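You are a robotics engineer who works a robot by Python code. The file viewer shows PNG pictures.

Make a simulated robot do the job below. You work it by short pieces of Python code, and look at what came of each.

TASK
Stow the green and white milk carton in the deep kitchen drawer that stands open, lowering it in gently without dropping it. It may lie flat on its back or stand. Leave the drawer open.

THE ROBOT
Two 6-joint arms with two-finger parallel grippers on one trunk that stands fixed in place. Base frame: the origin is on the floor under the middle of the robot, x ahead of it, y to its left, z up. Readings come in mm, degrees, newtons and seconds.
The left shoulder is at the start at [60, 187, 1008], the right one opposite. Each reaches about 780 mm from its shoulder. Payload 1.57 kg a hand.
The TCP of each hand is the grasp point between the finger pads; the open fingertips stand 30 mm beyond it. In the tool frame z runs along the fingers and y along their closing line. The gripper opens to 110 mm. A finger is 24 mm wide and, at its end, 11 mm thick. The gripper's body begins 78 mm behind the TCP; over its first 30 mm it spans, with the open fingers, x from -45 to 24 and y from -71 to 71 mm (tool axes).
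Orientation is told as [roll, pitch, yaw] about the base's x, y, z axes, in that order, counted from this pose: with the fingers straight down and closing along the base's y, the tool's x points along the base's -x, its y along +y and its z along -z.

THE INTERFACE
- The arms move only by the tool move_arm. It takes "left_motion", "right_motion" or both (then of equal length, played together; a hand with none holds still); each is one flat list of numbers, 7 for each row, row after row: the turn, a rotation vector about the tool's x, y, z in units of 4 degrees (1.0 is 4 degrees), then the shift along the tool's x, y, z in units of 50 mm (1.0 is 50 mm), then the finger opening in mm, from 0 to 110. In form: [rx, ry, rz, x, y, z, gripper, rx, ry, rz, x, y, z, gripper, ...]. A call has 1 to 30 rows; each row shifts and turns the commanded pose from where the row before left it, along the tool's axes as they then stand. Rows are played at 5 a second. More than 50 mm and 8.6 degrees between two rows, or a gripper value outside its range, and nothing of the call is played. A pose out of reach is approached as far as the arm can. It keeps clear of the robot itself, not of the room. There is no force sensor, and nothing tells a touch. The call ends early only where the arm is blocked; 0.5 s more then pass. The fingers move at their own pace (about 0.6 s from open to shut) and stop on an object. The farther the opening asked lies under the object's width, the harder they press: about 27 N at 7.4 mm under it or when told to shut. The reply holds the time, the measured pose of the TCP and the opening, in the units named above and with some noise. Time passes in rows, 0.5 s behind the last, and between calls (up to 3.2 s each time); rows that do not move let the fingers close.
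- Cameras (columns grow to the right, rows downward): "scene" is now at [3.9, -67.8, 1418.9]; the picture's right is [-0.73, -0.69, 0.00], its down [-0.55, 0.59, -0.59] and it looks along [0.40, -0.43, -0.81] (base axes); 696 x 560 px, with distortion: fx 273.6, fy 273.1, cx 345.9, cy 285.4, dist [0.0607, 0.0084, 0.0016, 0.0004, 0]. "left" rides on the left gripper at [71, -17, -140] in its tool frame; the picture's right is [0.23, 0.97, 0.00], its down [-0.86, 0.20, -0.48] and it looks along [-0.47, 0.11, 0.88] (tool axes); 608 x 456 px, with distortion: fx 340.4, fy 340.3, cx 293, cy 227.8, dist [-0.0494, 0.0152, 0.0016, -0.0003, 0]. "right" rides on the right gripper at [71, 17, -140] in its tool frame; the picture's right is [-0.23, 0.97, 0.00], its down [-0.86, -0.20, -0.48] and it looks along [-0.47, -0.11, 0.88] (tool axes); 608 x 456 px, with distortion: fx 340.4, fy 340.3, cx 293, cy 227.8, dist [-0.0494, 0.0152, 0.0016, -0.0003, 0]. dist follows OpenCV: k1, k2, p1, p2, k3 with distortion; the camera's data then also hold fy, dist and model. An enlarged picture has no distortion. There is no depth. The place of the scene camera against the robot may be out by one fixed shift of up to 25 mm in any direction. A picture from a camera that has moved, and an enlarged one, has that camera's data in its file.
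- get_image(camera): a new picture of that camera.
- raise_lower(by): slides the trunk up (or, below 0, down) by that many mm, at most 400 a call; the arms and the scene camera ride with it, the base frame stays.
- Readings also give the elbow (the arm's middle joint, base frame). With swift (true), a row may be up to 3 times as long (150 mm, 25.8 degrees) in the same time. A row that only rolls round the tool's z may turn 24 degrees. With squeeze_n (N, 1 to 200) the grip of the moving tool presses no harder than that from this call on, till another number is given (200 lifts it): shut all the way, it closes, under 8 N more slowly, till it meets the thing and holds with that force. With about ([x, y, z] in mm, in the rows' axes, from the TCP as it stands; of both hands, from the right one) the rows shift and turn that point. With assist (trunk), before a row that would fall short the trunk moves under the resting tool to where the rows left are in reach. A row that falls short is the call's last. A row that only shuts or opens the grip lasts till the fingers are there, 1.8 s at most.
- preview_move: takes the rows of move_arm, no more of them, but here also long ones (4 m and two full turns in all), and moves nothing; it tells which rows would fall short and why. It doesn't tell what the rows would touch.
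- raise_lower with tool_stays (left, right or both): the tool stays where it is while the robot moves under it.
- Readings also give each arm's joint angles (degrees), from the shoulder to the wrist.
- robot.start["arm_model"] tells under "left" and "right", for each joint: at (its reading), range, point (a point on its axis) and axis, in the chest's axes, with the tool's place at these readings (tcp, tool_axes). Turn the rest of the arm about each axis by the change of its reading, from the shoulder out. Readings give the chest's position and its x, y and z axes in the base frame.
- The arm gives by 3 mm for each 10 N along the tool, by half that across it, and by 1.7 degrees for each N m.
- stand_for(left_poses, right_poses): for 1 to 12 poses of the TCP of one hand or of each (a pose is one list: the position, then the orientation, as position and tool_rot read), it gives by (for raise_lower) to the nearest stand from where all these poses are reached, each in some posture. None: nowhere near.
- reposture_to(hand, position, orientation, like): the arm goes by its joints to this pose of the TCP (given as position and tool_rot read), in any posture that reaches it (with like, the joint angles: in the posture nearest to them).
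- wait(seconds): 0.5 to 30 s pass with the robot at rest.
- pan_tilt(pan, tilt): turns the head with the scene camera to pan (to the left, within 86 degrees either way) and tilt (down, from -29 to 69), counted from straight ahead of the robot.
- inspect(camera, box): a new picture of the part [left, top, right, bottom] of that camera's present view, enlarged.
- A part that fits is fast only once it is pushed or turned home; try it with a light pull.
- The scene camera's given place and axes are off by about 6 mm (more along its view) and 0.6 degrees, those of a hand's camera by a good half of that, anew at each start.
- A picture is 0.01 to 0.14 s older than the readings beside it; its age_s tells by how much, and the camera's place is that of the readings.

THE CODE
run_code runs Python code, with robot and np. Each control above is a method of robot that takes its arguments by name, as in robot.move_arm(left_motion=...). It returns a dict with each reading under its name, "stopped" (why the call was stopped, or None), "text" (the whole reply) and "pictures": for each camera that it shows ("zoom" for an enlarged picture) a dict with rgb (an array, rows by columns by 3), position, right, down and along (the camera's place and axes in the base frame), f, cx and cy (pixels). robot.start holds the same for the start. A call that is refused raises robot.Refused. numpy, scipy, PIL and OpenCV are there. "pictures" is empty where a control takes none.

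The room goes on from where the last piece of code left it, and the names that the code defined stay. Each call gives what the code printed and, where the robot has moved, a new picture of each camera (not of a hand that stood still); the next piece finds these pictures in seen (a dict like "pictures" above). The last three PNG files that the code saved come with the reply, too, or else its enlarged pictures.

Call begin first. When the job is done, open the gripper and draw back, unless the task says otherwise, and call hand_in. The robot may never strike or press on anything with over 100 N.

Request:
begin()

```text
The code runs in /workdir/runs/start0.
t: 0.0
left_position: [406.2, -21.2, 1116.7]
left_tool_rot: [0.2, 0.0, 0.0]
left_width: 109.9
left_joint angles: [-30.9, 33.7, 0.0, 32.2, 0.0, 114.0, 31.0]
left_elbow: [217.4, 89.1, 1228.2]
right_position: [323.2, -341.8, 1151.1]
right_tool_rot: [0.1, -0.1, 0.0]
right_width: 110.0
right_joint angles: [30.2, 8.2, 0.0, 64.1, 0.0, 107.6, -30.2]
right_elbow: [124.4, -228.8, 1286.3]
trunk travel left (down, up): [-536.0, 454.0]
chest position: [1.5, 0.3, 1008.0]
chest axes: [[1.0, 0.0, -0.0009], [0.0, 1.0, 0.001], [0.0009, -0.001, 1.0]]
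head pan, tilt: [-46.7, 53.9]
at 0 s; pictures: scene, right, left
```

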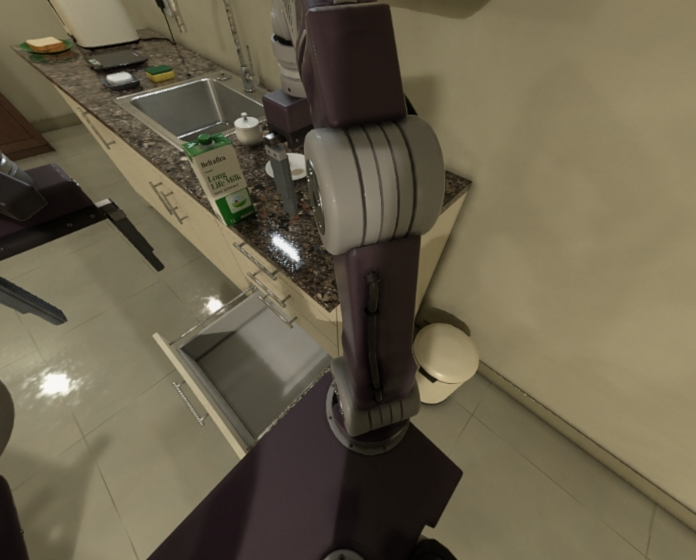

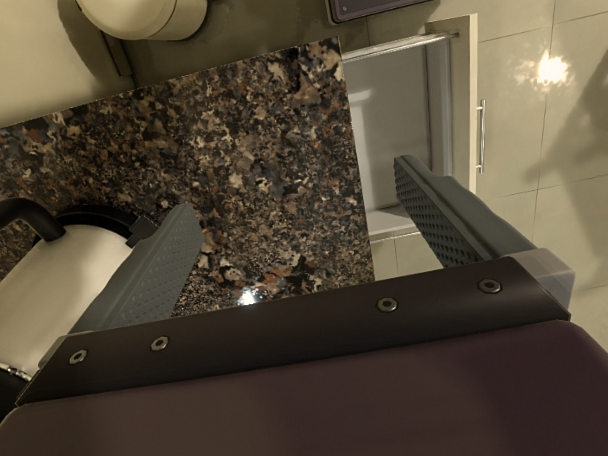

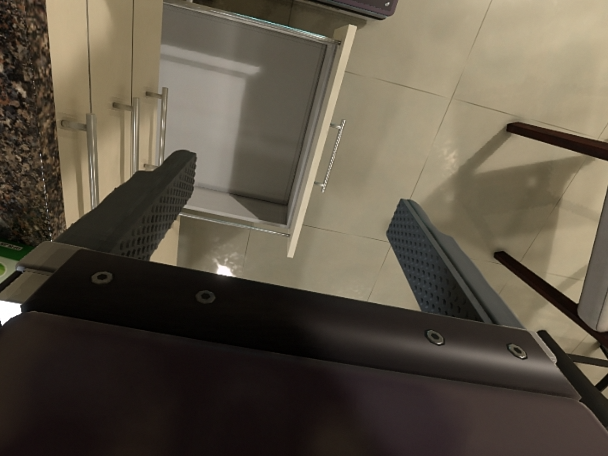

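```python
s=robot.start
for k,v in s.items():
    if k not in('pictures','text'): print(k,v)
for k,p in s['pictures'].items():
    print(k,{a:(b if a!='rgb' else b.shape) for a,b in p.items()})
r=robot.inspect(camera='scene',box=[150,100,330,250])
r=robot.inspect(camera='scene',box=[130,260,370,480])
```

```text
stopped None
t 0.0
left_position [406.2, -21.2, 1116.7]
left_tool_rot [0.2, 0.0, 0.0]
left_width 109.9
left_joint angles [-30.9, 33.7, 0.0, 32.2, 0.0, 114.0, 31.0]
left_elbow [217.4, 89.1, 1228.2]
right_position [323.2, -341.8, 1151.1]
right_tool_rot [0.1, -0.1, 0.0]
right_width 110.0
right_joint angles [30.2, 8.2, 0.0, 64.1, 0.0, 107.6, -30.2]
right_elbow [124.4, -228.8, 1286.3]
trunk travel left (down, up) [-536.0, 454.0]
chest position [1.5, 0.3, 1008.0]
chest axes [[1.0, 0.0, -0.0009], [0.0, 1.0, 0.001], [0.0009, -0.001, 1.0]]
head pan, tilt [-46.7, 53.9]
arm_model {'left': {'at': [-30.94, 33.75, 0.0, 32.24, -0.02, 113.98, 30.98], 'range': [[-129.0, 129.0], [-18.0, 155.0], [0.0, 0.0], [2.0, 147.0], [-164.0, 164.0], [-55.0, 115.0], [-172.0, 172.0]], 'point': [[59.2, 188.3, -99.8], [59.1, 188.4, 0.2], [99.9, 164.0, 71.5], [218.9, 92.7, 219.4], [270.2, 62.0, 282.7], [404.0, -18.2, 352.5], [404.1, -18.3, 282.5]], 'axis': [[-0.0009, 0.001, 1.0], [0.5142, 0.8577, -0.0004], [0.0, 0.0, 0.0], [0.5142, 0.8577, -0.0004], [-0.7831, 0.4693, -0.408], [0.5141, 0.8577, -0.0001], [-0.0015, 0.0011, 1.0]], 'slides': [False, False, False, False, False, False, False], 'tcp': [404.4, -18.5, 109.5], 'tool_axes': [[-1.0, -0.0008, -0.0015], [-0.0008, 1.0, -0.0011], [0.0015, -0.0011, -1.0]]}, 'right': {'at': [30.17, 8.22, 0.0, 64.14, 0.0, 107.63, -30.17], 'range': [[-129.0, 129.0], [-18.0, 155.0], [0.0, 0.0], [2.0, 147.0], [-164.0, 164.0], [-55.0, 115.0], [-172.0, 172.0]], 'point': [[59.2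, -186.5, -99.4], [59.1, -186.4, 0.6], [69.6, -192.4, 85.4], [122.7, -223.2, 278.6], [180.2, -256.6, 334.9], [321.0, -338.4, 386.9], [321.0, -338.5, 316.9]], 'axis': [[0.0009, -0.001, -1.0], [0.5026, 0.8645, -0.0004], [0.0, 0.0, 0.0], [0.5026, 0.8645, -0.0004], [0.8236, -0.4787, 0.3042], [0.5026, 0.8645, -0.0005], [0.0009, -0.0011, -1.0]], 'slides': [False, False, False, False, False, False, False], 'tcp': [321.2, -338.7, 143.9], 'tool_axes': [[-1.0, 0.0001, -0.0009], [0.0001, 1.0, -0.0011], [0.0009, -0.0011, -1.0]]}}
scene {'position': array([   3.9,  -67.8, 1418.9]), 'right': array([-0.7279, -0.6857,  0.    ]), 'down': array([-0.5548,  0.589 , -0.5876]), 'along': array([ 0.4029, -0.4277, -0.8092]), 'f': 273.6, 'cx': 345.9, 'cy': 285.4, 'fy': 273.1, 'dist': array([0.0607, 0.0084, 0.0016, 0.0004, 0.    ]), 'model': 'radial', 'age_s': 0.085, 'rgb': (560, 696, 3)}
right {'position': array([ 252.4, -324.4, 1290.7]), 'right': array([2.284e-01, 9.735e-01, 7.000e-04]), 'down': array([ 0.8543, -0.2008,  0.4795]), 'along': array([ 0.467 , -0.109 , -0.8776]), 'f': 340.4, 'cx': 293.0, 'cy': 227.8, 'fy': 340.3, 'dist': array([-0.0494,  0.0152,  0.0016, -0.0003,  0.    ]), 'model': 'radial', 'age_s': 0.085, 'rgb': (456, 608, 3)}
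left {'position': array([ 335.5,  -37.2, 1257. ]), 'right': array([-0.2281,  0.9737,  0.0018]), 'down': array([0.8549, 0.1993, 0.479 ]), 'along': array([ 0.466 ,  0.1108, -0.8778]), 'f': 340.4, 'cx': 293.0, 'cy': 227.8, 'fy': 340.3, 'dist': array([-0.0494,  0.0152,  0.0016, -0.0003,  0.    ]), 'model': 'radial', 'age_s': 0.084, 'rgb': (456, 608, 3)}
at 0 s; pictures: 002_zoom.png, 003_zoom.png
```

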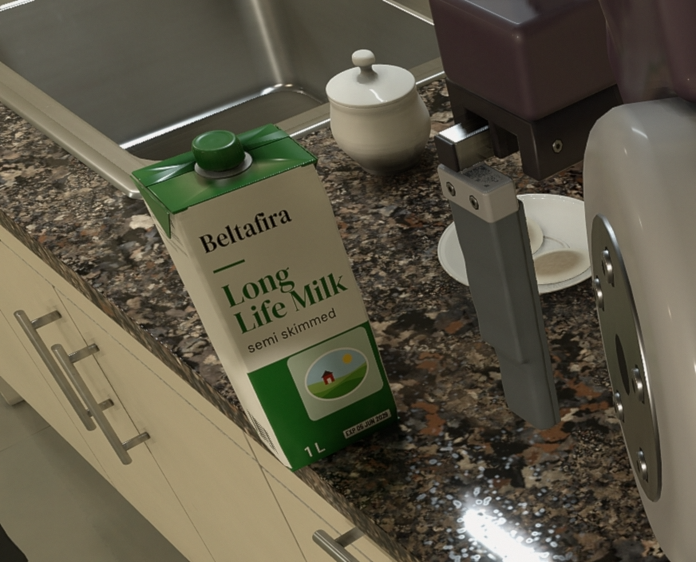

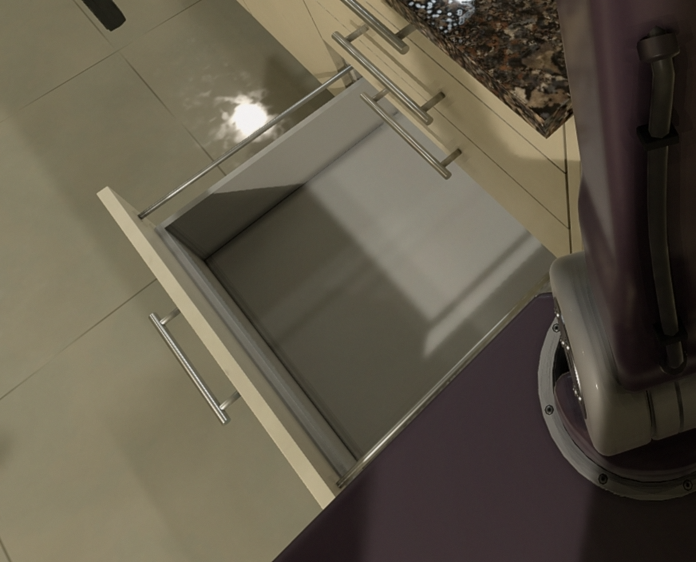

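```python
import cv2
from scipy.spatial.transform import Rotation as Ro
from PIL import Image
np.set_printoptions(precision=1,suppress=True)
def ray(p,u,v):
    fx=p['f'];fy=p.get('fy',fx)
    K=np.array([[fx,0,p['cx']],[0,fy,p['cy']],[0,0,1.]])
    d=p.get('dist',None)
    if d is None: d=np.zeros(5)
    x,y=cv2.undistortPoints(np.array([[[u,v]]],float),K,np.array(d,float))[0,0]
    r=x*np.array(p['right'])+y*np.array(p['down'])+np.array(p['along'])
    return np.array(p['position'],float),r/np.linalg.norm(r)
def atz(p,u,v,z):
    o,r=ray(p,u,v); return o+r*(z-o[2])/r[2]
def ata(p,u,v,ax,val):
    o,r=ray(p,u,v); return o+r*(val-o[ax])/r[ax]
def tri(obs):
    A=np.zeros((3,3));b=np.zeros(3);rs=[]
    for p,u,v in obs:
        o,r=ray(p,u,v);M=np.eye(3)-np.outer(r,r);A+=M;b+=M@o;rs.append((o,M))
    X=np.linalg.solve(A,b)
    return X,np.array([np.linalg.norm(M@(X-o)) for o,M in rs])
def proj(p,X):
    X=np.atleast_2d(np.array(X,float))-np.array(p['position'])
    c=np.stack([X@np.array(p['right']),X@np.array(p['down']),X@np.array(p['along'])],1)
    fx=p['f'];fy=p.get('fy',fx)
    K=np.array([[fx,0,p['cx']],[0,fy,p['cy']],[0,0,1.]])
    d=p.get('dist',None)
    if d is None: d=np.zeros(5)
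    return cv2.projectPoints(c,np.zeros(3),np.zeros(3),K,np.array(d,float))[0][:,0]
S0=robot.start['pictures']
r=robot.pan_tilt(pan=-15,tilt=55)
print(r['text'])
```

```text
t: 1.4
left_position: [406.5, -21.6, 1117.0]
left_tool_rot: [0.2, 0.1, 0.0]
left_width: 109.9
left_joint angles: [-31.0, 34.3, 0.0, 31.2, 0.0, 114.6, 31.0]
left_elbow: [222.4, 90.3, 1225.1]
right_position: [323.1, -341.8, 1151.3]
right_tool_rot: [0.1, 0.0, 0.0]
right_width: 110.0
right_joint angles: [30.2, 8.3, 0.0, 64.0, 0.0, 107.8, -30.2]
right_elbow: [124.4, -228.8, 1286.3]
trunk travel left (down, up): [-536.0, 454.0]
chest position: [1.5, 0.3, 1008.0]
chest axes: [[1.0, 0.0, -0.0009], [0.0, 1.0, 0.001], [0.0009, -0.001, 1.0]]
head pan, tilt: [-15.0, 55.0]
at 1 s; pictures: scene
```

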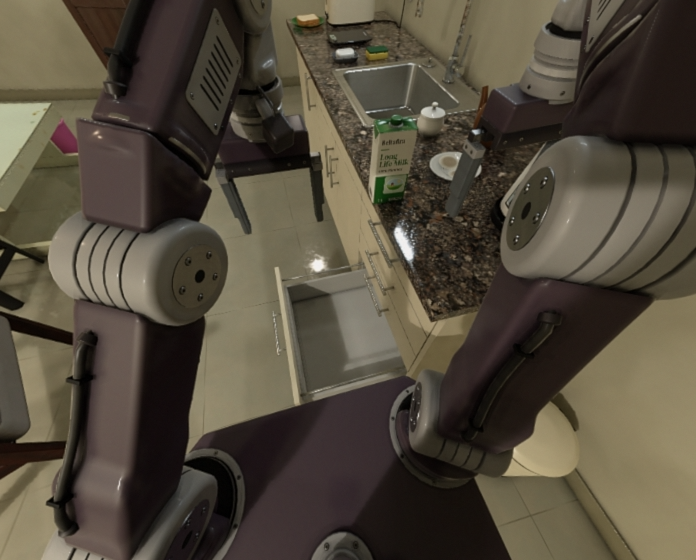

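```python
S1=dict(seen)
print(S1['scene']['position'])
z1=robot.inspect(camera='scene',box=[340,100,460,220])['pictures']['zoom']
z2=robot.inspect(camera='scene',box=[260,240,440,420])['pictures']['zoom']
print({a:b for a,b in z1.items() if a!='rgb'},z1['rgb'].shape)
# counter corner
print('counter corner',tri([(S0['scene'],329,310),(S1['scene'],432,321),(S0['right'],338,37)]))
print('drawer front far top',tri([(S0['scene'],153,336),(S1['scene'],275,267),(S0['left'],293,257)]))
print('drawer front near top',tri([(S0['right'],476,14),(S0['left'],356,27)]))
```

```text
[  28.   -24.6 1417.3]
{'position': array([  28. ,  -24.6, 1417.3]), 'right': array([-0.3, -1. , -0. ]), 'down': array([-0.8,  0.2, -0.6]), 'along': array([ 0.6, -0.1, -0.8]), 'f': 1320.9, 'cx': 90.5, 'cy': 874.4, 'age_s': 0.086} (562, 696, 3)
counter corner (array([ 253.6, -277. ,  878.2]), array([0.7, 3.2, 2.9]))
drawer front far top (array([847.9,  83.8, 461.4]), array([4.1, 4.1, 0.7]))
drawer front near top (array([275.5,  84.9, 428.6]), array([5.7, 5.7]))
at 1 s; pictures: 006_zoom.png, 007_zoom.png
```

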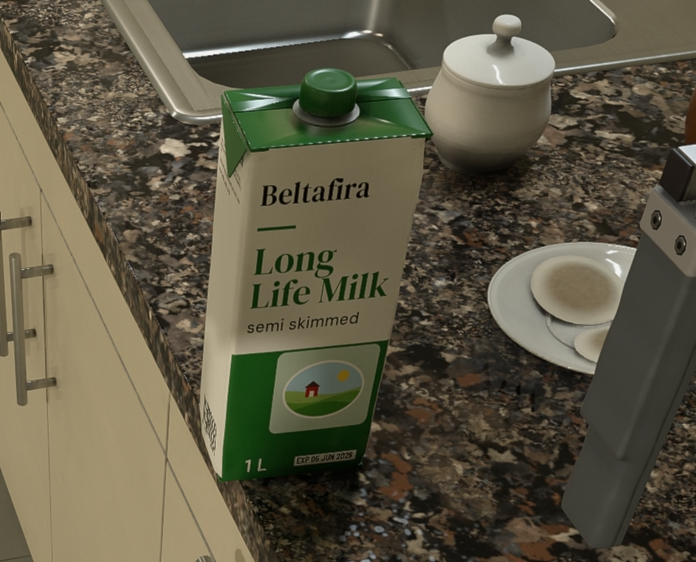

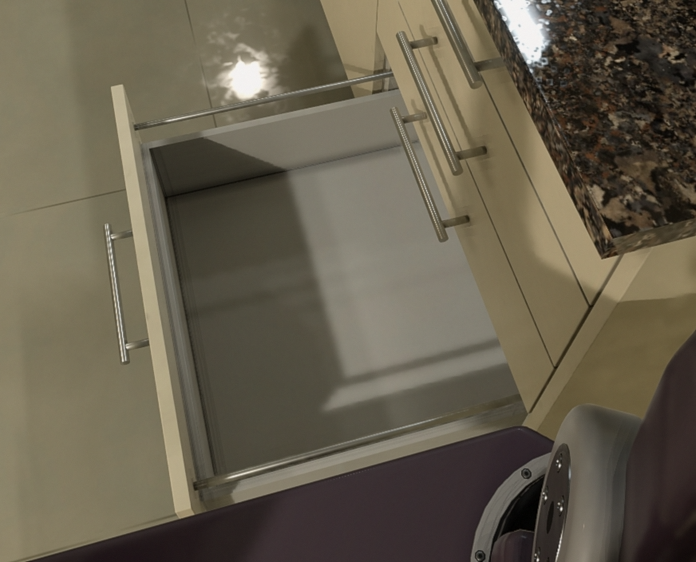

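```python
for n,(u,v) in dict(bl=(222,481),br=(360,466),bbl=(200,400)).items():
    print(n,atz(z1,u,v,880),atz(z1,u,v,900))
for z in (1060,1075,1090):
  print(z,[atz(z1,u,v,z) for (u,v) in [(247,151),(432,136),(401,78),(222,92)]])
for u,v in [(205,435),(404,376),(190,450)]:
    print('chest',atz(S1['scene'],u,v,908))
r=robot.pan_tilt(pan=40,tilt=45)
S2=r['pictures']
Image.fromarray(S2['scene']['rgb']).save('a.png')
r=robot.pan_tilt(pan=-15,tilt=25)
```

```text
bl [ 659.7 -279.3  880. ] [ 636.2 -269.8  900. ]
br [ 650.8 -368.2  880. ] [ 627.7 -355.4  900. ]
bbl [ 742.1 -291.2  880. ] [ 715.5 -281.3  900. ]
1060 [array([ 703. , -292.3, 1060. ]), array([ 692.1, -394.2, 1060. ]), array([ 758. , -403.8, 1060. ]), array([ 768.9, -300.1, 1060. ])]
1075 [array([ 674.6, -281.1, 1075. ]), array([ 664.2, -378.7, 1075. ]), array([ 727.4, -387.9, 1075. ]), array([ 737.8, -288.5, 1075. ])]
1090 [array([ 646.3, -269.9, 1090. ]), array([ 636.3, -363.2, 1090. ]), array([ 696.7, -372. , 1090. ]), array([ 706.7, -277. , 1090. ])]
chest [148.  177.4 908. ]
chest [ 148.9 -166.6  908. ]
chest [133.7 198.  908. ]
Traceback (most recent call last):
  File "code4", line 10, in <module>
    Image.fromarray(S2['scene']['rgb']).save('a.png')
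                    ~~^^^^^^^^^
KeyError: 'scene'
at 3 s; pictures: scene
```

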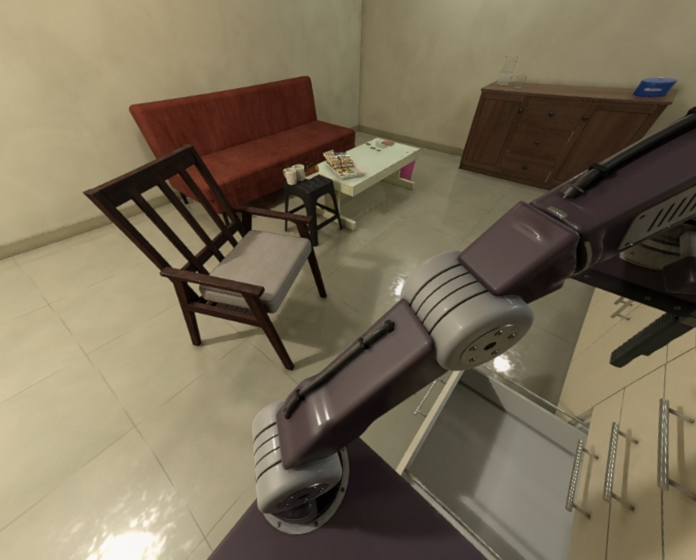

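```python
R0=np.diag([-1.,1,-1])
def rot(rpy): return Ro.from_euler('xyz',rpy,degrees=True).as_matrix()@R0
def rpy(R): return Ro.from_matrix(R@R0.T).as_euler('xyz',degrees=True)
ST={}
def upd(r):
    ST.update({k:v for k,v in r.items() if k not in('pictures','text')}); return r
def show():
    for h in('left','right'):
        print(h,ST[h+'_position'],ST[h+'_tool_rot'],ST[h+'_width'],ST[h+'_joint angles'],'elbow',ST[h+'_elbow'])
    print('chest',ST['chest position'],ST['trunk travel left (down, up)'],'stopped',ST['stopped'],'t',ST['t'])
def rows(h,pos,ori=None,grip=110,step=30,astep=6,n=None,start=None,ease=False):
    p0=np.array(ST[h+'_position'],float) if start is None else np.array(start[0],float)
    Ra=rot(ST[h+'_tool_rot']) if start is None else rot(start[1])
    Rb=Ra if ori is None else rot(ori)
    p1=np.array(pos,float)
    rv=Ro.from_matrix(Ra.T@Rb).as_rotvec()
    if n is None: n=int(max(1,np.ceil(np.linalg.norm(p1-p0)/step),np.ceil(np.degrees(np.linalg.norm(rv))/astep)))
    ts=np.linspace(0,1,n+1)
    if ease:
        n=int(np.ceil(n*1.5))+1; ts=np.linspace(0,1,n+1); ts=(1-np.cos(np.pi*ts))/2
    out=[]
    for a,b in zip(ts[:-1],ts[1:]):
        Rc=Ra@Ro.from_rotvec(rv*a).as_matrix()
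        out.append(list(np.degrees(rv*(b-a))/4)+list(Rc.T@(p1-p0)*(b-a)/50)+[grip])
    return out
def flat(rw): return [float(x) for r_ in rw for x in r_]
def go(h,pos,ori=None,grip=110,prev=False,kw={},**k):
    rw=rows(h,pos,ori,grip,**k)
    if prev:
        r=robot.preview_move(**{h+'_motion':flat(rw)}); print(r['text']); return r
    for i in range(0,len(rw),30):
        r=upd(robot.move_arm(**{h+'_motion':flat(rw[i:i+30])},**kw))
        if r['stopped']: print('STOP',r['text']); break
    return r
def pic(c): 
    return robot.get_image(camera=c)['pictures'][c]
upd(robot.pan_tilt(pan=-15,tilt=50))
go('left',[450,30,1000],[0,0,0],prev=True)
go('left',[450,30,1000],[0,0,0])
show()
```

```text
every row is in reach
left [448.5, 33.0, 999.1] [0.1, -0.1, 0.0] 109.9 [-21.6, 27.8, 0.0, 70.5, 0.0, 81.6, 21.6] elbow [210.1, 127.6, 1243.9]
right [323.2, -341.6, 1151.3] [0.1, 0.0, 0.0] 110.0 [30.2, 8.3, 0.0, 64.0, 0.0, 107.8, -30.2] elbow [124.4, -228.8, 1286.3]
chest [1.5, 0.5, 1008.0] [-536.0, 454.0] stopped None t 6.7
at 7 s; pictures: scene, left
```

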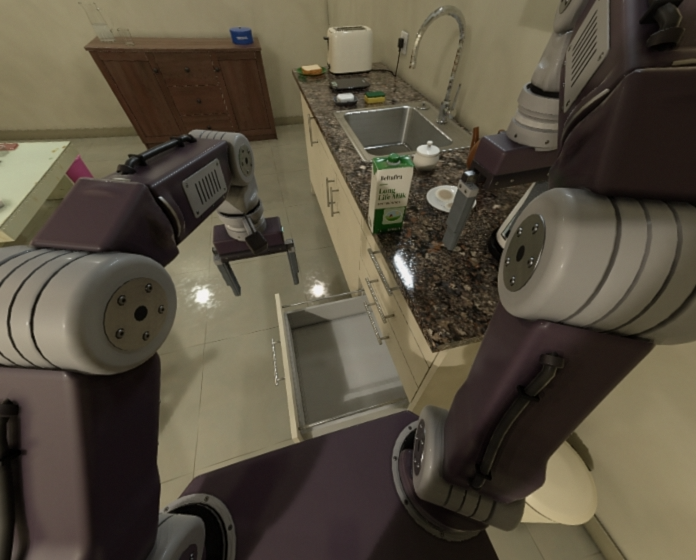

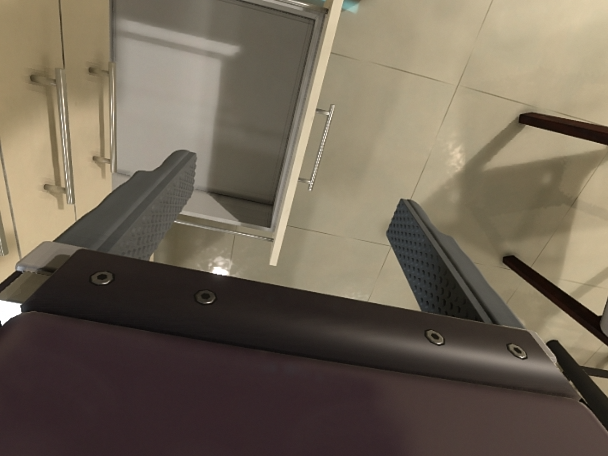

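```python
L1=seen['left']; S3=seen['scene']
go('left',[470,-60,820],[0,-12,0],prev=True)
go('left',[470,-60,820],[0,-12,0])
show()
L2=pic('left')
Image.fromarray(L2['rgb']).resize((1216,912),Image.LANCZOS).save('L2.png')
Image.fromarray(L1['rgb']).resize((1216,912),Image.LANCZOS).save('L1.png')
Image.fromarray(S0['left']['rgb']).resize((1216,912),Image.LANCZOS).save('L0.png')
```

```text
every row is in reach
left [472.8, -61.1, 820.9] [-0.3, -12.0, 0.3] 109.9 [-34.4, 43.5, 0.0, 85.7, -10.0, 41.1, 41.7] elbow [243.9, 63.3, 1192.4]
right [323.0, -341.7, 1151.4] [0.1, 0.0, 0.0] 110.0 [30.2, 8.2, 0.0, 64.0, 0.0, 107.8, -30.2] elbow [124.4, -228.8, 1286.3]
chest [1.5, 0.3, 1008.0] [-536.0, 454.0] stopped None t 8.7
at 9 s; pictures: scene, left, L2.png, L1.png, L0.png
```

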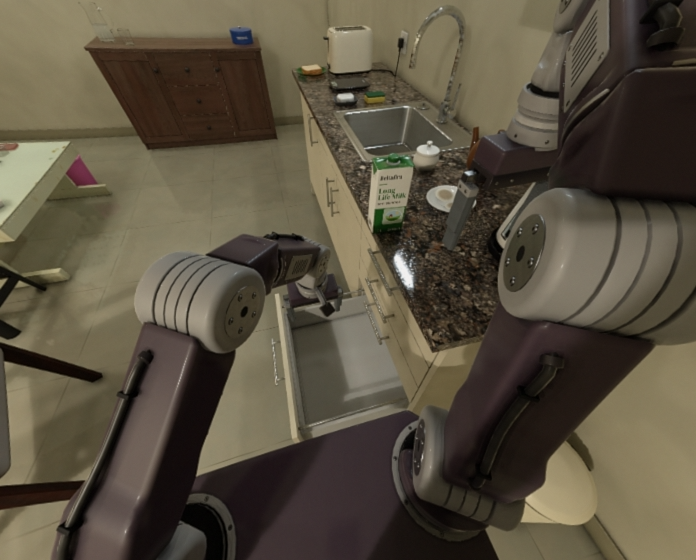

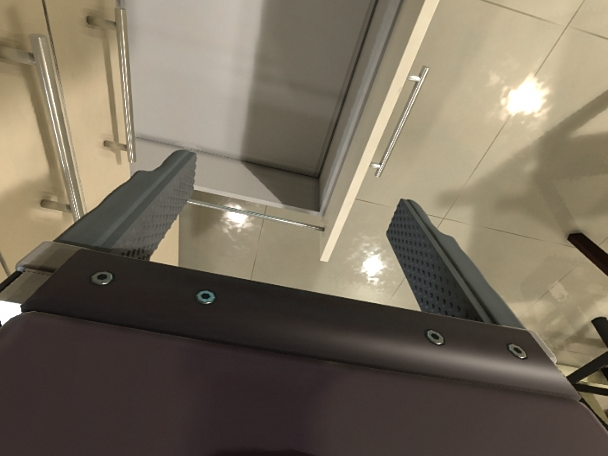

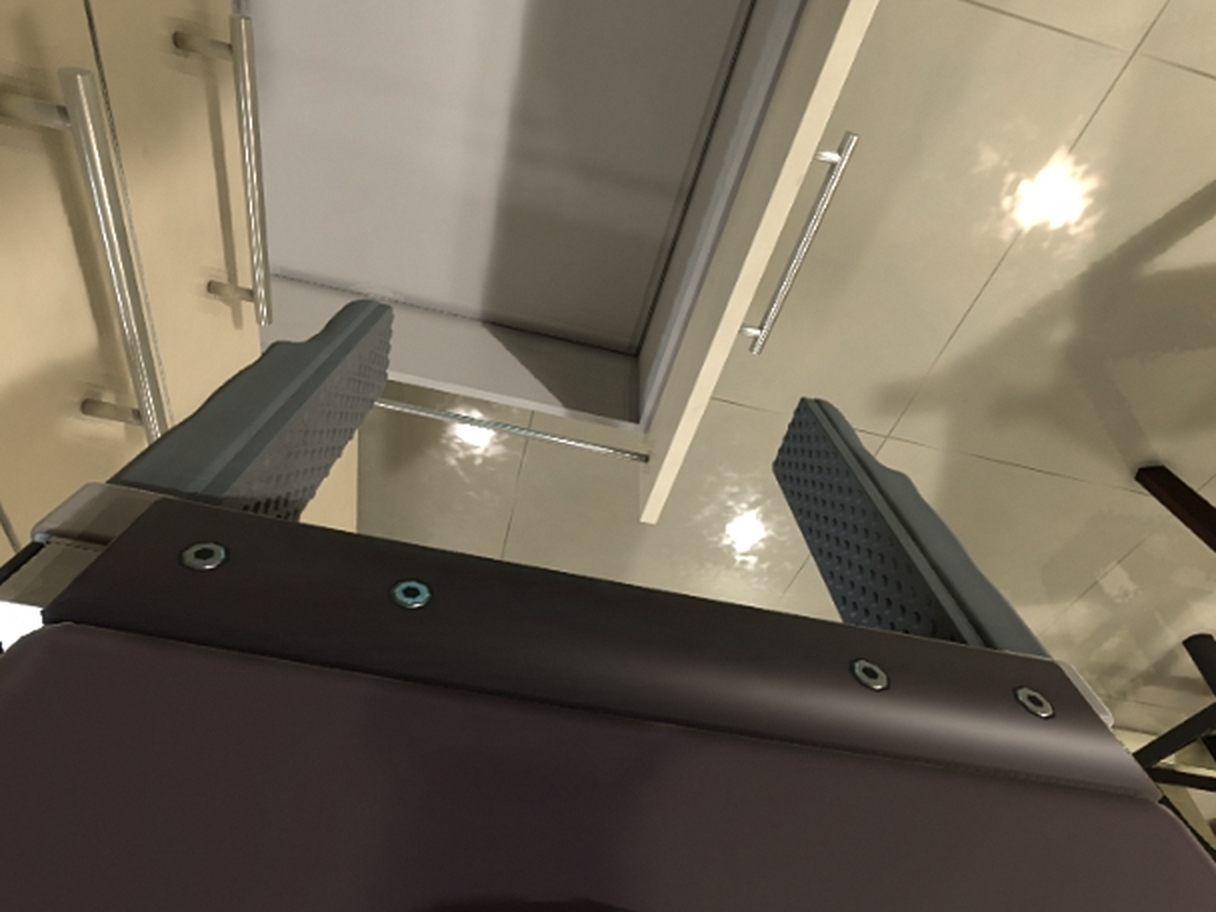

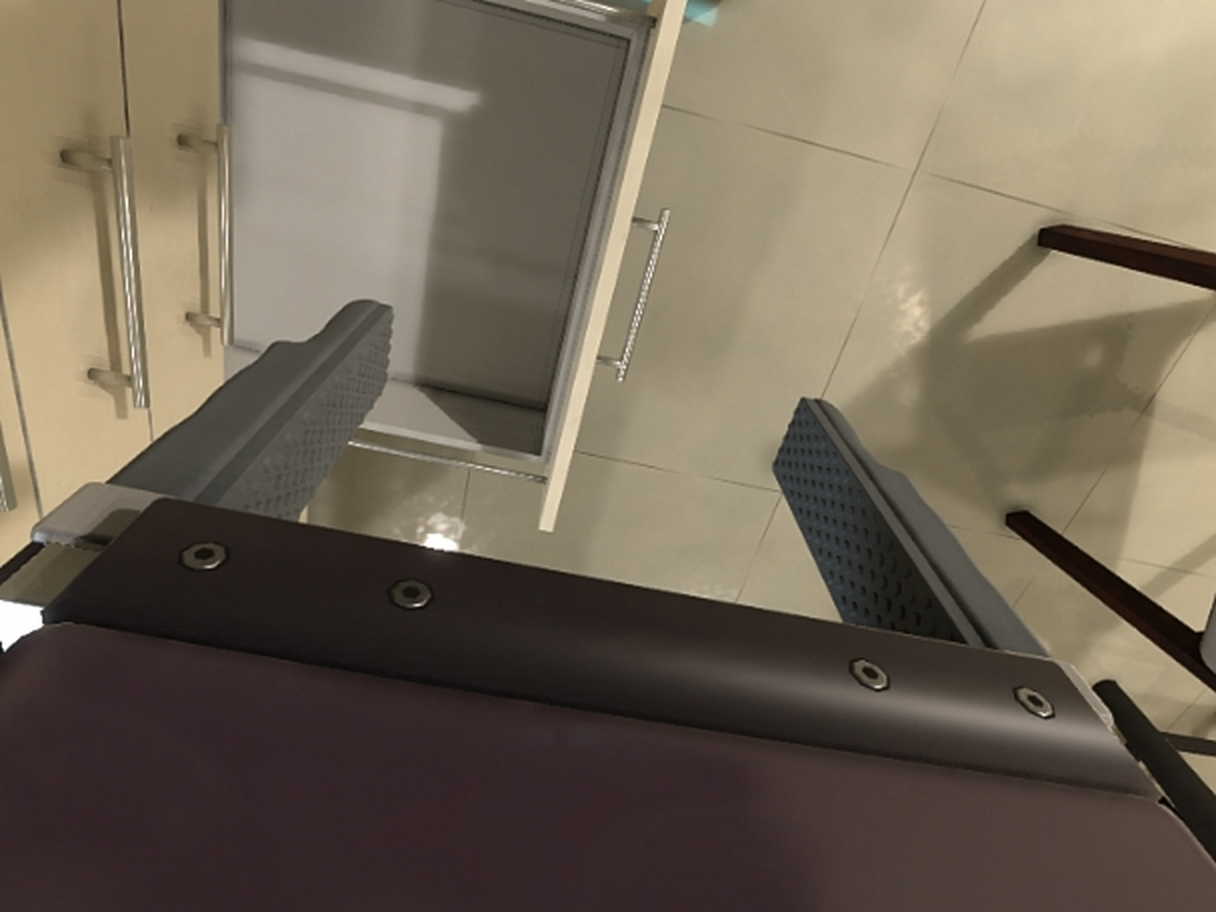

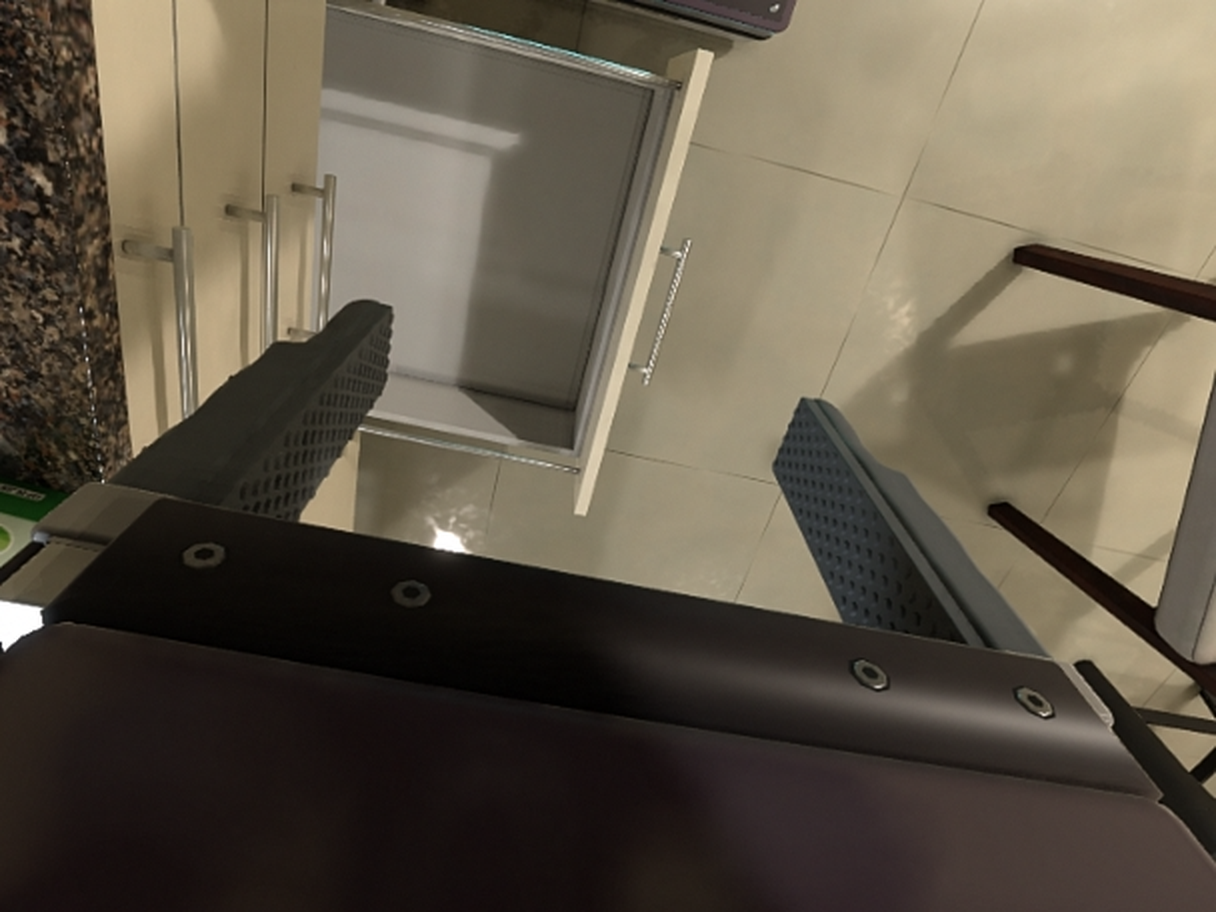

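```python
L0=S0['left']
def h(p,u,v): return (p,(u-.5)/2,(v-.5)/2)
print('front far top outer',tri([h(L0,587,515),h(L1,553,531),h(L2,657,523),(z2,123,85)]))
print('front far top inner',tri([h(L0,575,513),h(L1,539,529),h(L2,640,520),(z2,111,87)][:3]))
print('floor far front',tri([h(L0,574,411),h(L1,546,411),h(L2,637,356),(z2,166,197)]), tri([h(L0,574,411),h(L1,546,411),h(L2,637,356)]))
print('wall top far front',tri([h(L0,573,449),h(L1,542,456),h(L2,638,423),(z2,149,148)]))
print('rail far',tri([h(L0,579,471),h(L1,546,481),h(L2,648,458),(z2,135,127)]))
print('rail near',tri([h(L0,680,86),h(L1,655,22),(z2,195,486)]))
print('handle low near',tri([h(L0,330,176),h(L1,224,125),h(L2,241,16),(z2,443,240)]))
print('handle mid near',tri([h(L0,271,196),h(L1,121,139),h(L2,75,70),(z2,457,173)]))
print('chair legs',tri([h(L0,1015,255),h(L1,1039,237)]),tri([h(L0,990,510),h(L1,1007,518),h(L2,1137,474)]))
```

```text
front far top outer (array([848.7,  79.5, 458.9]), array([ 6.2,  5.6,  3.6, 12.2]))
front far top inner (array([867.8,  70.2, 433.9]), array([1.7, 0.4, 1.6]))
floor far front (array([818.5,  54.4, 194.6]), array([1.5, 2.1, 2.6, 2.5])) (array([827.5,  56.6, 175.1]), array([1. , 1. , 1.7]))
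wall top far front (array([820. ,  56. , 333.8]), array([1.7, 2.5, 3.2, 3.7]))
rail far (array([827.8,  67.4, 382.6]), array([1.2, 0.8, 2.3, 3.2]))
rail near (array([305.4,  67.1, 385.4]), array([0.5, 0.4, 0.4]))
handle low near (array([ 469.1, -274.2,  516.6]), array([0.6, 0.7, 1.1, 0.7]))
handle mid near (array([ 470.2, -275. ,  660.1]), array([0.8, 0.8, 1. , 0.9]))
chair legs (array([410.1, 808.6, -19.6]), array([0.6, 0.6])) (array([ 942.3, 1052.3,  -24.9]), array([1.1, 2. , 2.1]))
at 9 s; pictures: none, as the robot has not moved
```

```python
go('left',[520,-40,1080],[0,-45,-50],prev=True)
go('left',[520,-40,1080],[0,-45,-50])
show()
L3=pic('left')
Image.fromarray(L3['rgb']).resize((1216,912),Image.LANCZOS).save('L3.png')
```

```text
every row is in reach
left [518.2, -43.0, 1080.9] [0.0, -45.0, -50.4] 109.9 [-15.7, 15.3, 0.0, 87.3, 35.4, 43.7, -53.2] elbow [162.8, 158.9, 1273.9]
right [323.1, -341.6, 1151.4] [0.1, 0.0, 0.0] 110.0 [30.2, 8.3, 0.0, 64.0, 0.0, 107.8, -30.2] elbow [124.4, -228.8, 1286.3]
chest [1.5, 0.5, 1008.0] [-536.0, 454.0] stopped None t 11.2
at 11 s; pictures: scene, left, L3.png
```

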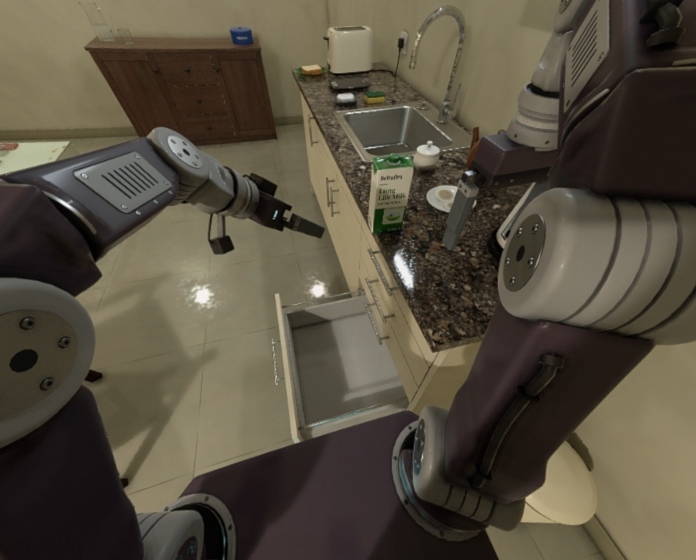

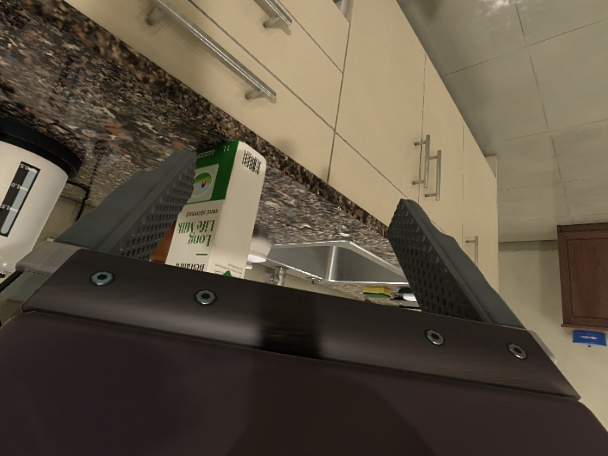

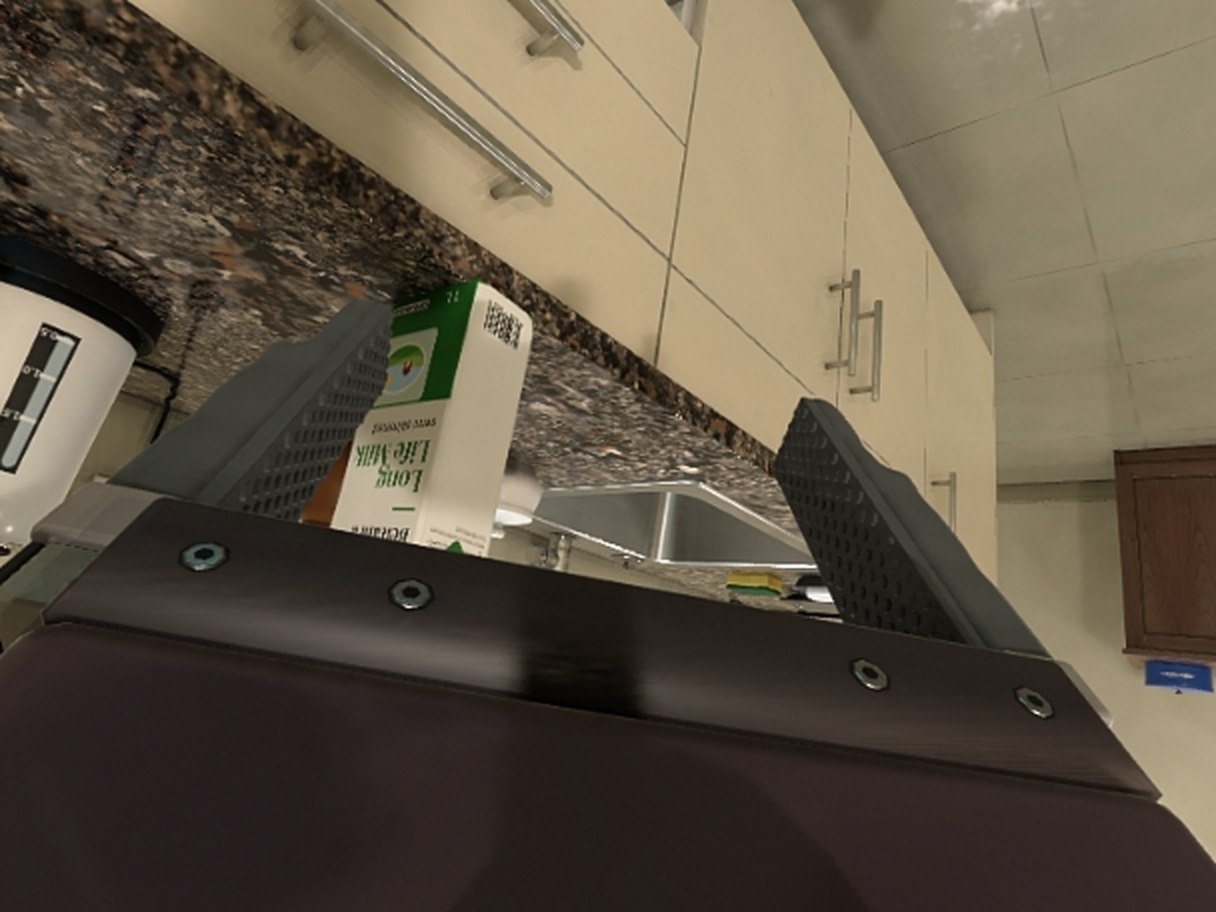

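```python
go('left',[570,-50,1170],[0,-42,-62],prev=True)
go('left',[570,-50,1170],[0,-42,-62])
go('right',[470,-298,1185],[0,-42,-5],prev=True)
go('right',[470,-298,1185],[0,-42,-5])
show()
L4=pic('left');Rr1=pic('right')
Image.fromarray(L4['rgb']).resize((1216,912),Image.LANCZOS).save('L4.png')
Image.fromarray(Rr1['rgb']).resize((1216,912),Image.LANCZOS).save('R1.png')
```

```text
left hand would fall short: row 4 (row 4: the arm is stretched; short by 15.0 mm and 2.0 degrees; the last pose is in reach with the trunk moved by 150.0 mm; with assist the robot looks for a place from which the rows are in reach)
every row is in reach
left [562.7, -48.4, 1157.9] [0.1, -42.0, -60.6] 109.9 [-12.4, 45.1, 0.0, 16.1, 29.9, 87.9, -40.8] elbow [280.7, 139.6, 1187.7]
right [468.6, -296.4, 1184.5] [-0.3, -41.7, -5.0] 110.0 [20.7, -2.9, 0.0, 84.5, 12.1, 58.1, -18.3] elbow [76.8, -193.7, 1296.0]
chest [0.9, 0.4, 1008.5] [-536.0, 454.0] stopped None t 15.1
at 15 s; pictures: scene, right, left, L4.png, R1.png
```

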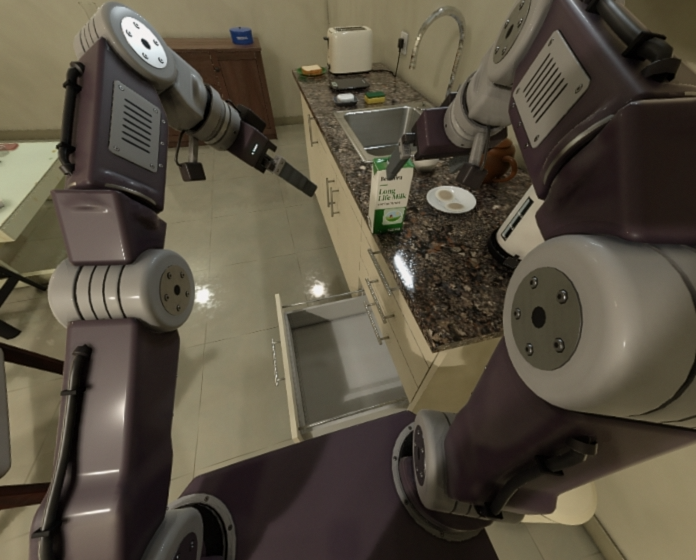

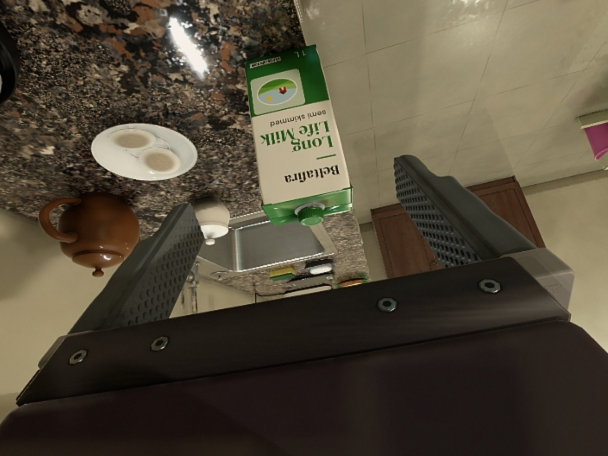

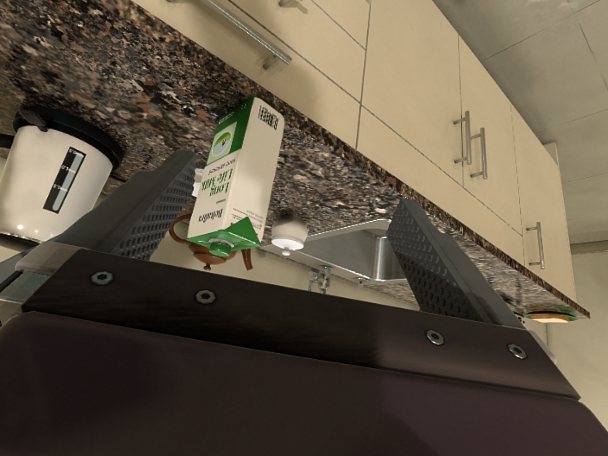

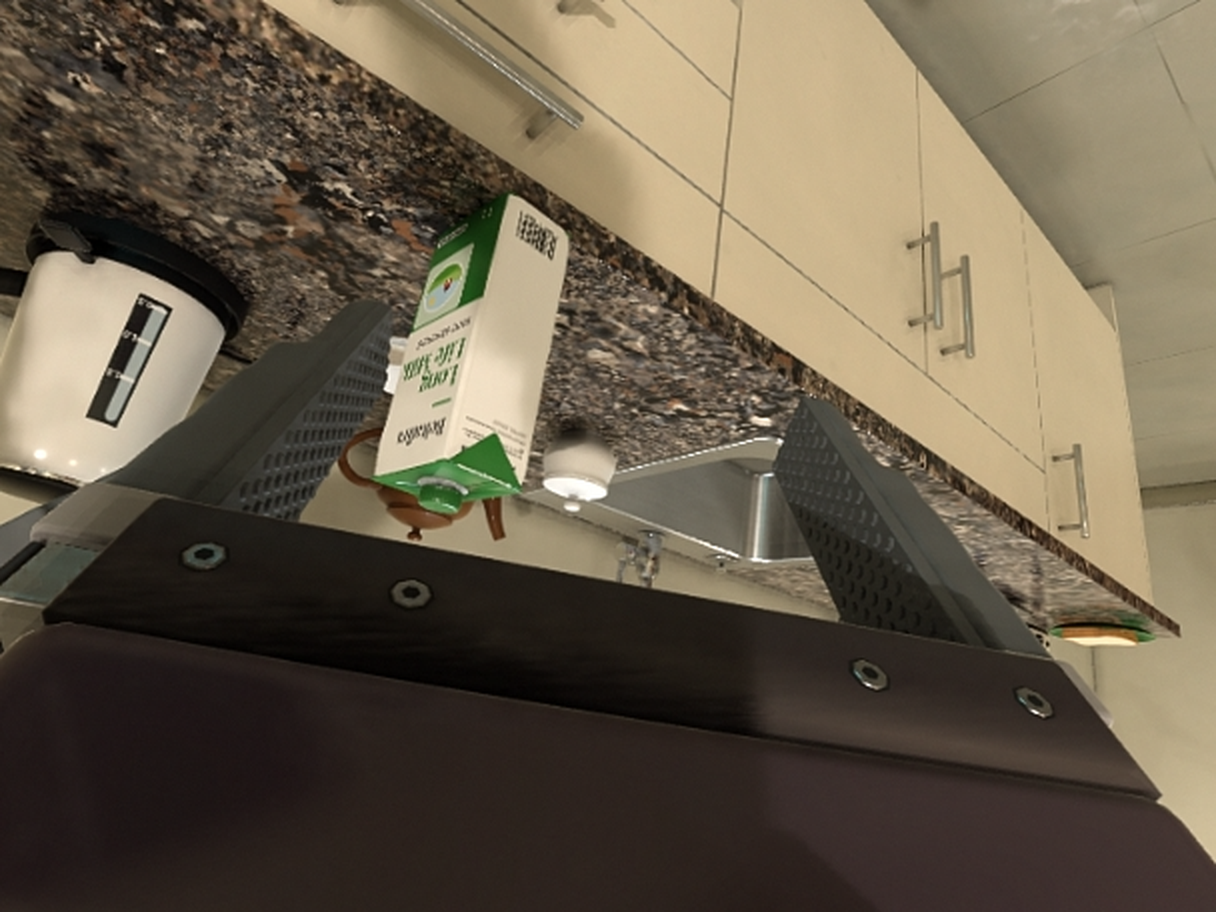

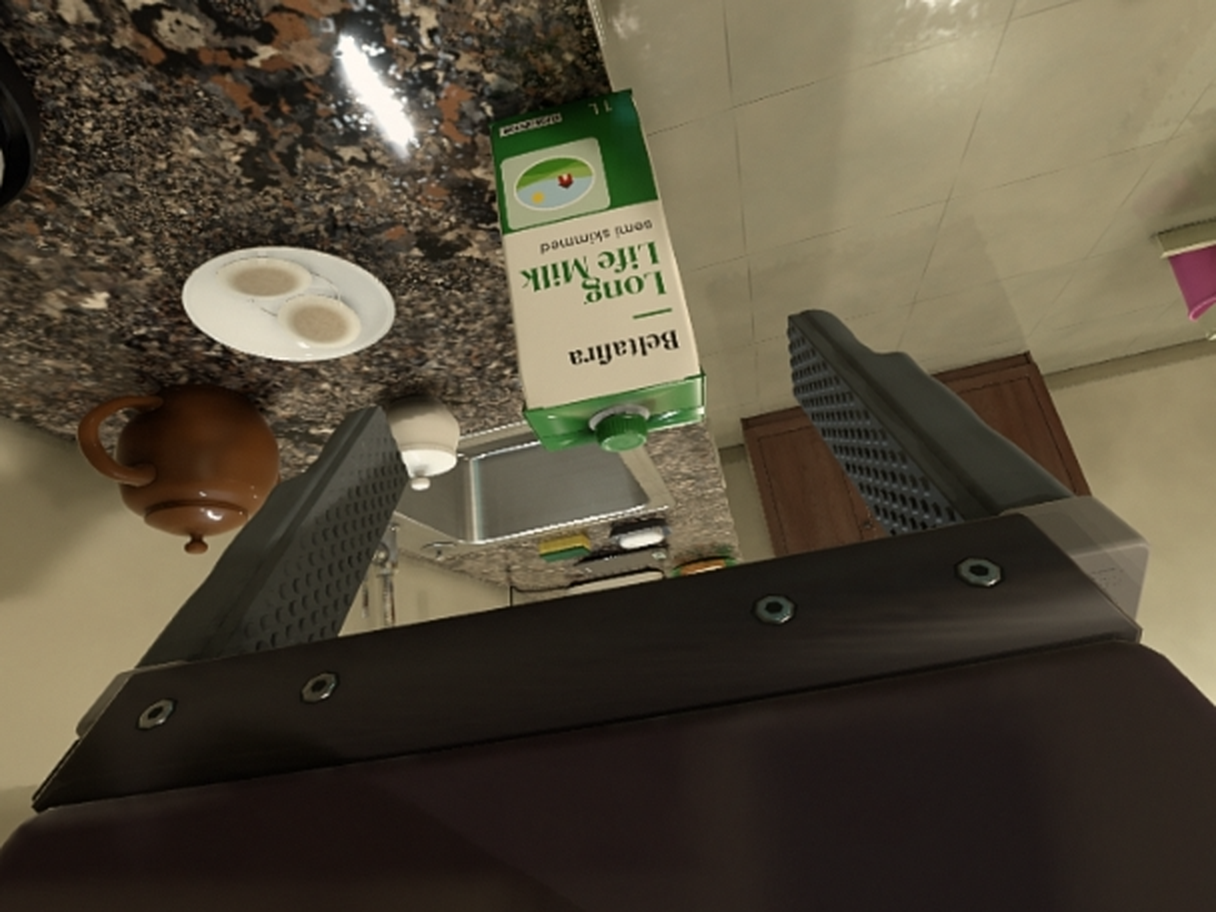

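```python
zr=robot.inspect(camera='right',box=[170,35,440,237])['pictures']['zoom']
zl=robot.inspect(camera='left',box=[120,85,360,265])['pictures']['zoom']
print(zr['rgb'].shape,zl['rgb'].shape)
print('FLb',tri([h(L4,508,194),h(Rr1,631,89),h(L3,478,281),(z1,222,481)]))
print('FLt',tri([h(L4,443,460),h(Rr1,704,373),(z1,247,151)]))
print('FRt',tri([h(L4,374,478),h(Rr1,524,411),(z1,432,136)]))
print('BLt',tri([h(L4,521,492),h(Rr1,705,419),(z1,222,92)]))
print('cap',tri([h(L4,439,505),h(Rr1,621,440),(z1,329,80)]))
```

```text
(454, 608, 3) (454, 608, 3)
FLb (array([ 626.5, -268.1,  909.5]), array([1.5, 1.6, 1. , 2.6]))
FLt (array([ 625.6, -264.9, 1099.8]), array([1.3, 2.6, 3.1]))
FRt (array([ 620.7, -356.1, 1097.7]), array([0.5, 1.4, 1.5]))
BLt (array([ 682.5, -270.7, 1100.4]), array([1. , 2. , 2.7]))
cap (array([ 652.1, -314.3, 1113. ]), array([1.2, 2.5, 3.5]))
at 15 s; pictures: 029_zoom.png, 030_zoom.png
```

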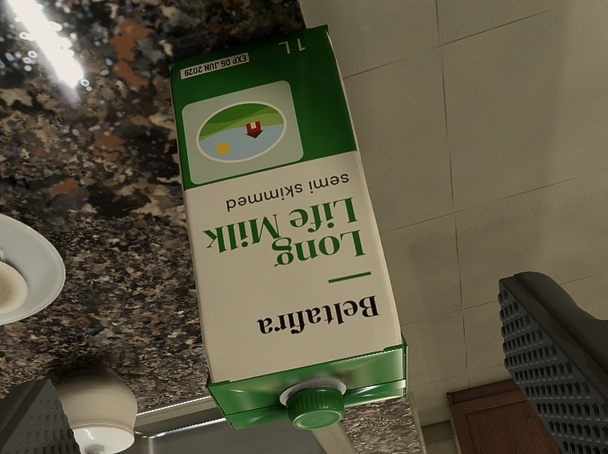

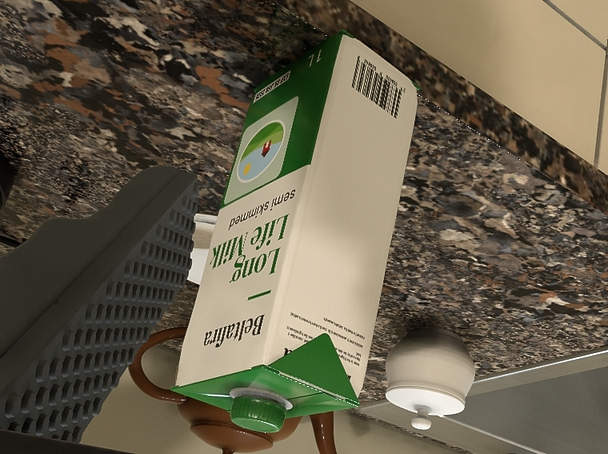

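```python
ORI=[0,-45,-5]
G=np.array([652,-313,1050.])
tz=rot(ORI)[:,2]
go('right',G-tz*110,ORI,prev=True)
go('right',G,ORI,prev=True)
go('right',G-tz*110,ORI,ease=True)
show()
Rr2=pic('right')
# overlay of the carton model
def box(c,yaw,w=90,d=58,z0=909,z1=1100):
    Rz=Ro.from_euler('z',yaw,degrees=True).as_matrix()
    return np.array([np.array([c[0],c[1],z])+Rz@[a*d/2,b*w/2,0] for z in(z0,z1) for a,b in[(-1,1),(-1,-1),(1,-1),(1,1)]])
def over(p,B,name,s=2):
    im=np.array(Image.fromarray(p['rgb']).resize((p['rgb'].shape[1]*s,p['rgb'].shape[0]*s),Image.LANCZOS))
    q=proj(p,B)*s+(s-1)/2
    for a,b in[(0,1),(1,2),(2,3),(3,0),(4,5),(5,6),(6,7),(7,4),(0,4),(1,5),(2,6),(3,7)]:
        cv2.line(im,tuple(np.round(q[a]).astype(int).tolist()),tuple(np.round(q[b]).astype(int).tolist()),(255,0,0),1)
    Image.fromarray(im).save(name)
over(Rr2,box(G,-5),'o.png')
```

```text
every row is in reach
every row is in reach
left [561.7, -47.3, 1157.8] [0.1, -42.0, -60.6] 109.9 [-12.4, 45.0, 0.0, 16.1, 29.9, 87.9, -40.8] elbow [277.4, 140.8, 1186.4]
right [574.1, -307.3, 1129.5] [0.3, -45.1, -5.0] 110.0 [17.0, 14.7, 0.0, 77.7, 12.7, 43.8, -17.8] elbow [162.3, -221.2, 1278.0]
chest [1.2, 0.3, 1008.5] [-536.0, 454.0] stopped None t 17.3
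at 17 s; pictures: scene, right, o.png
```

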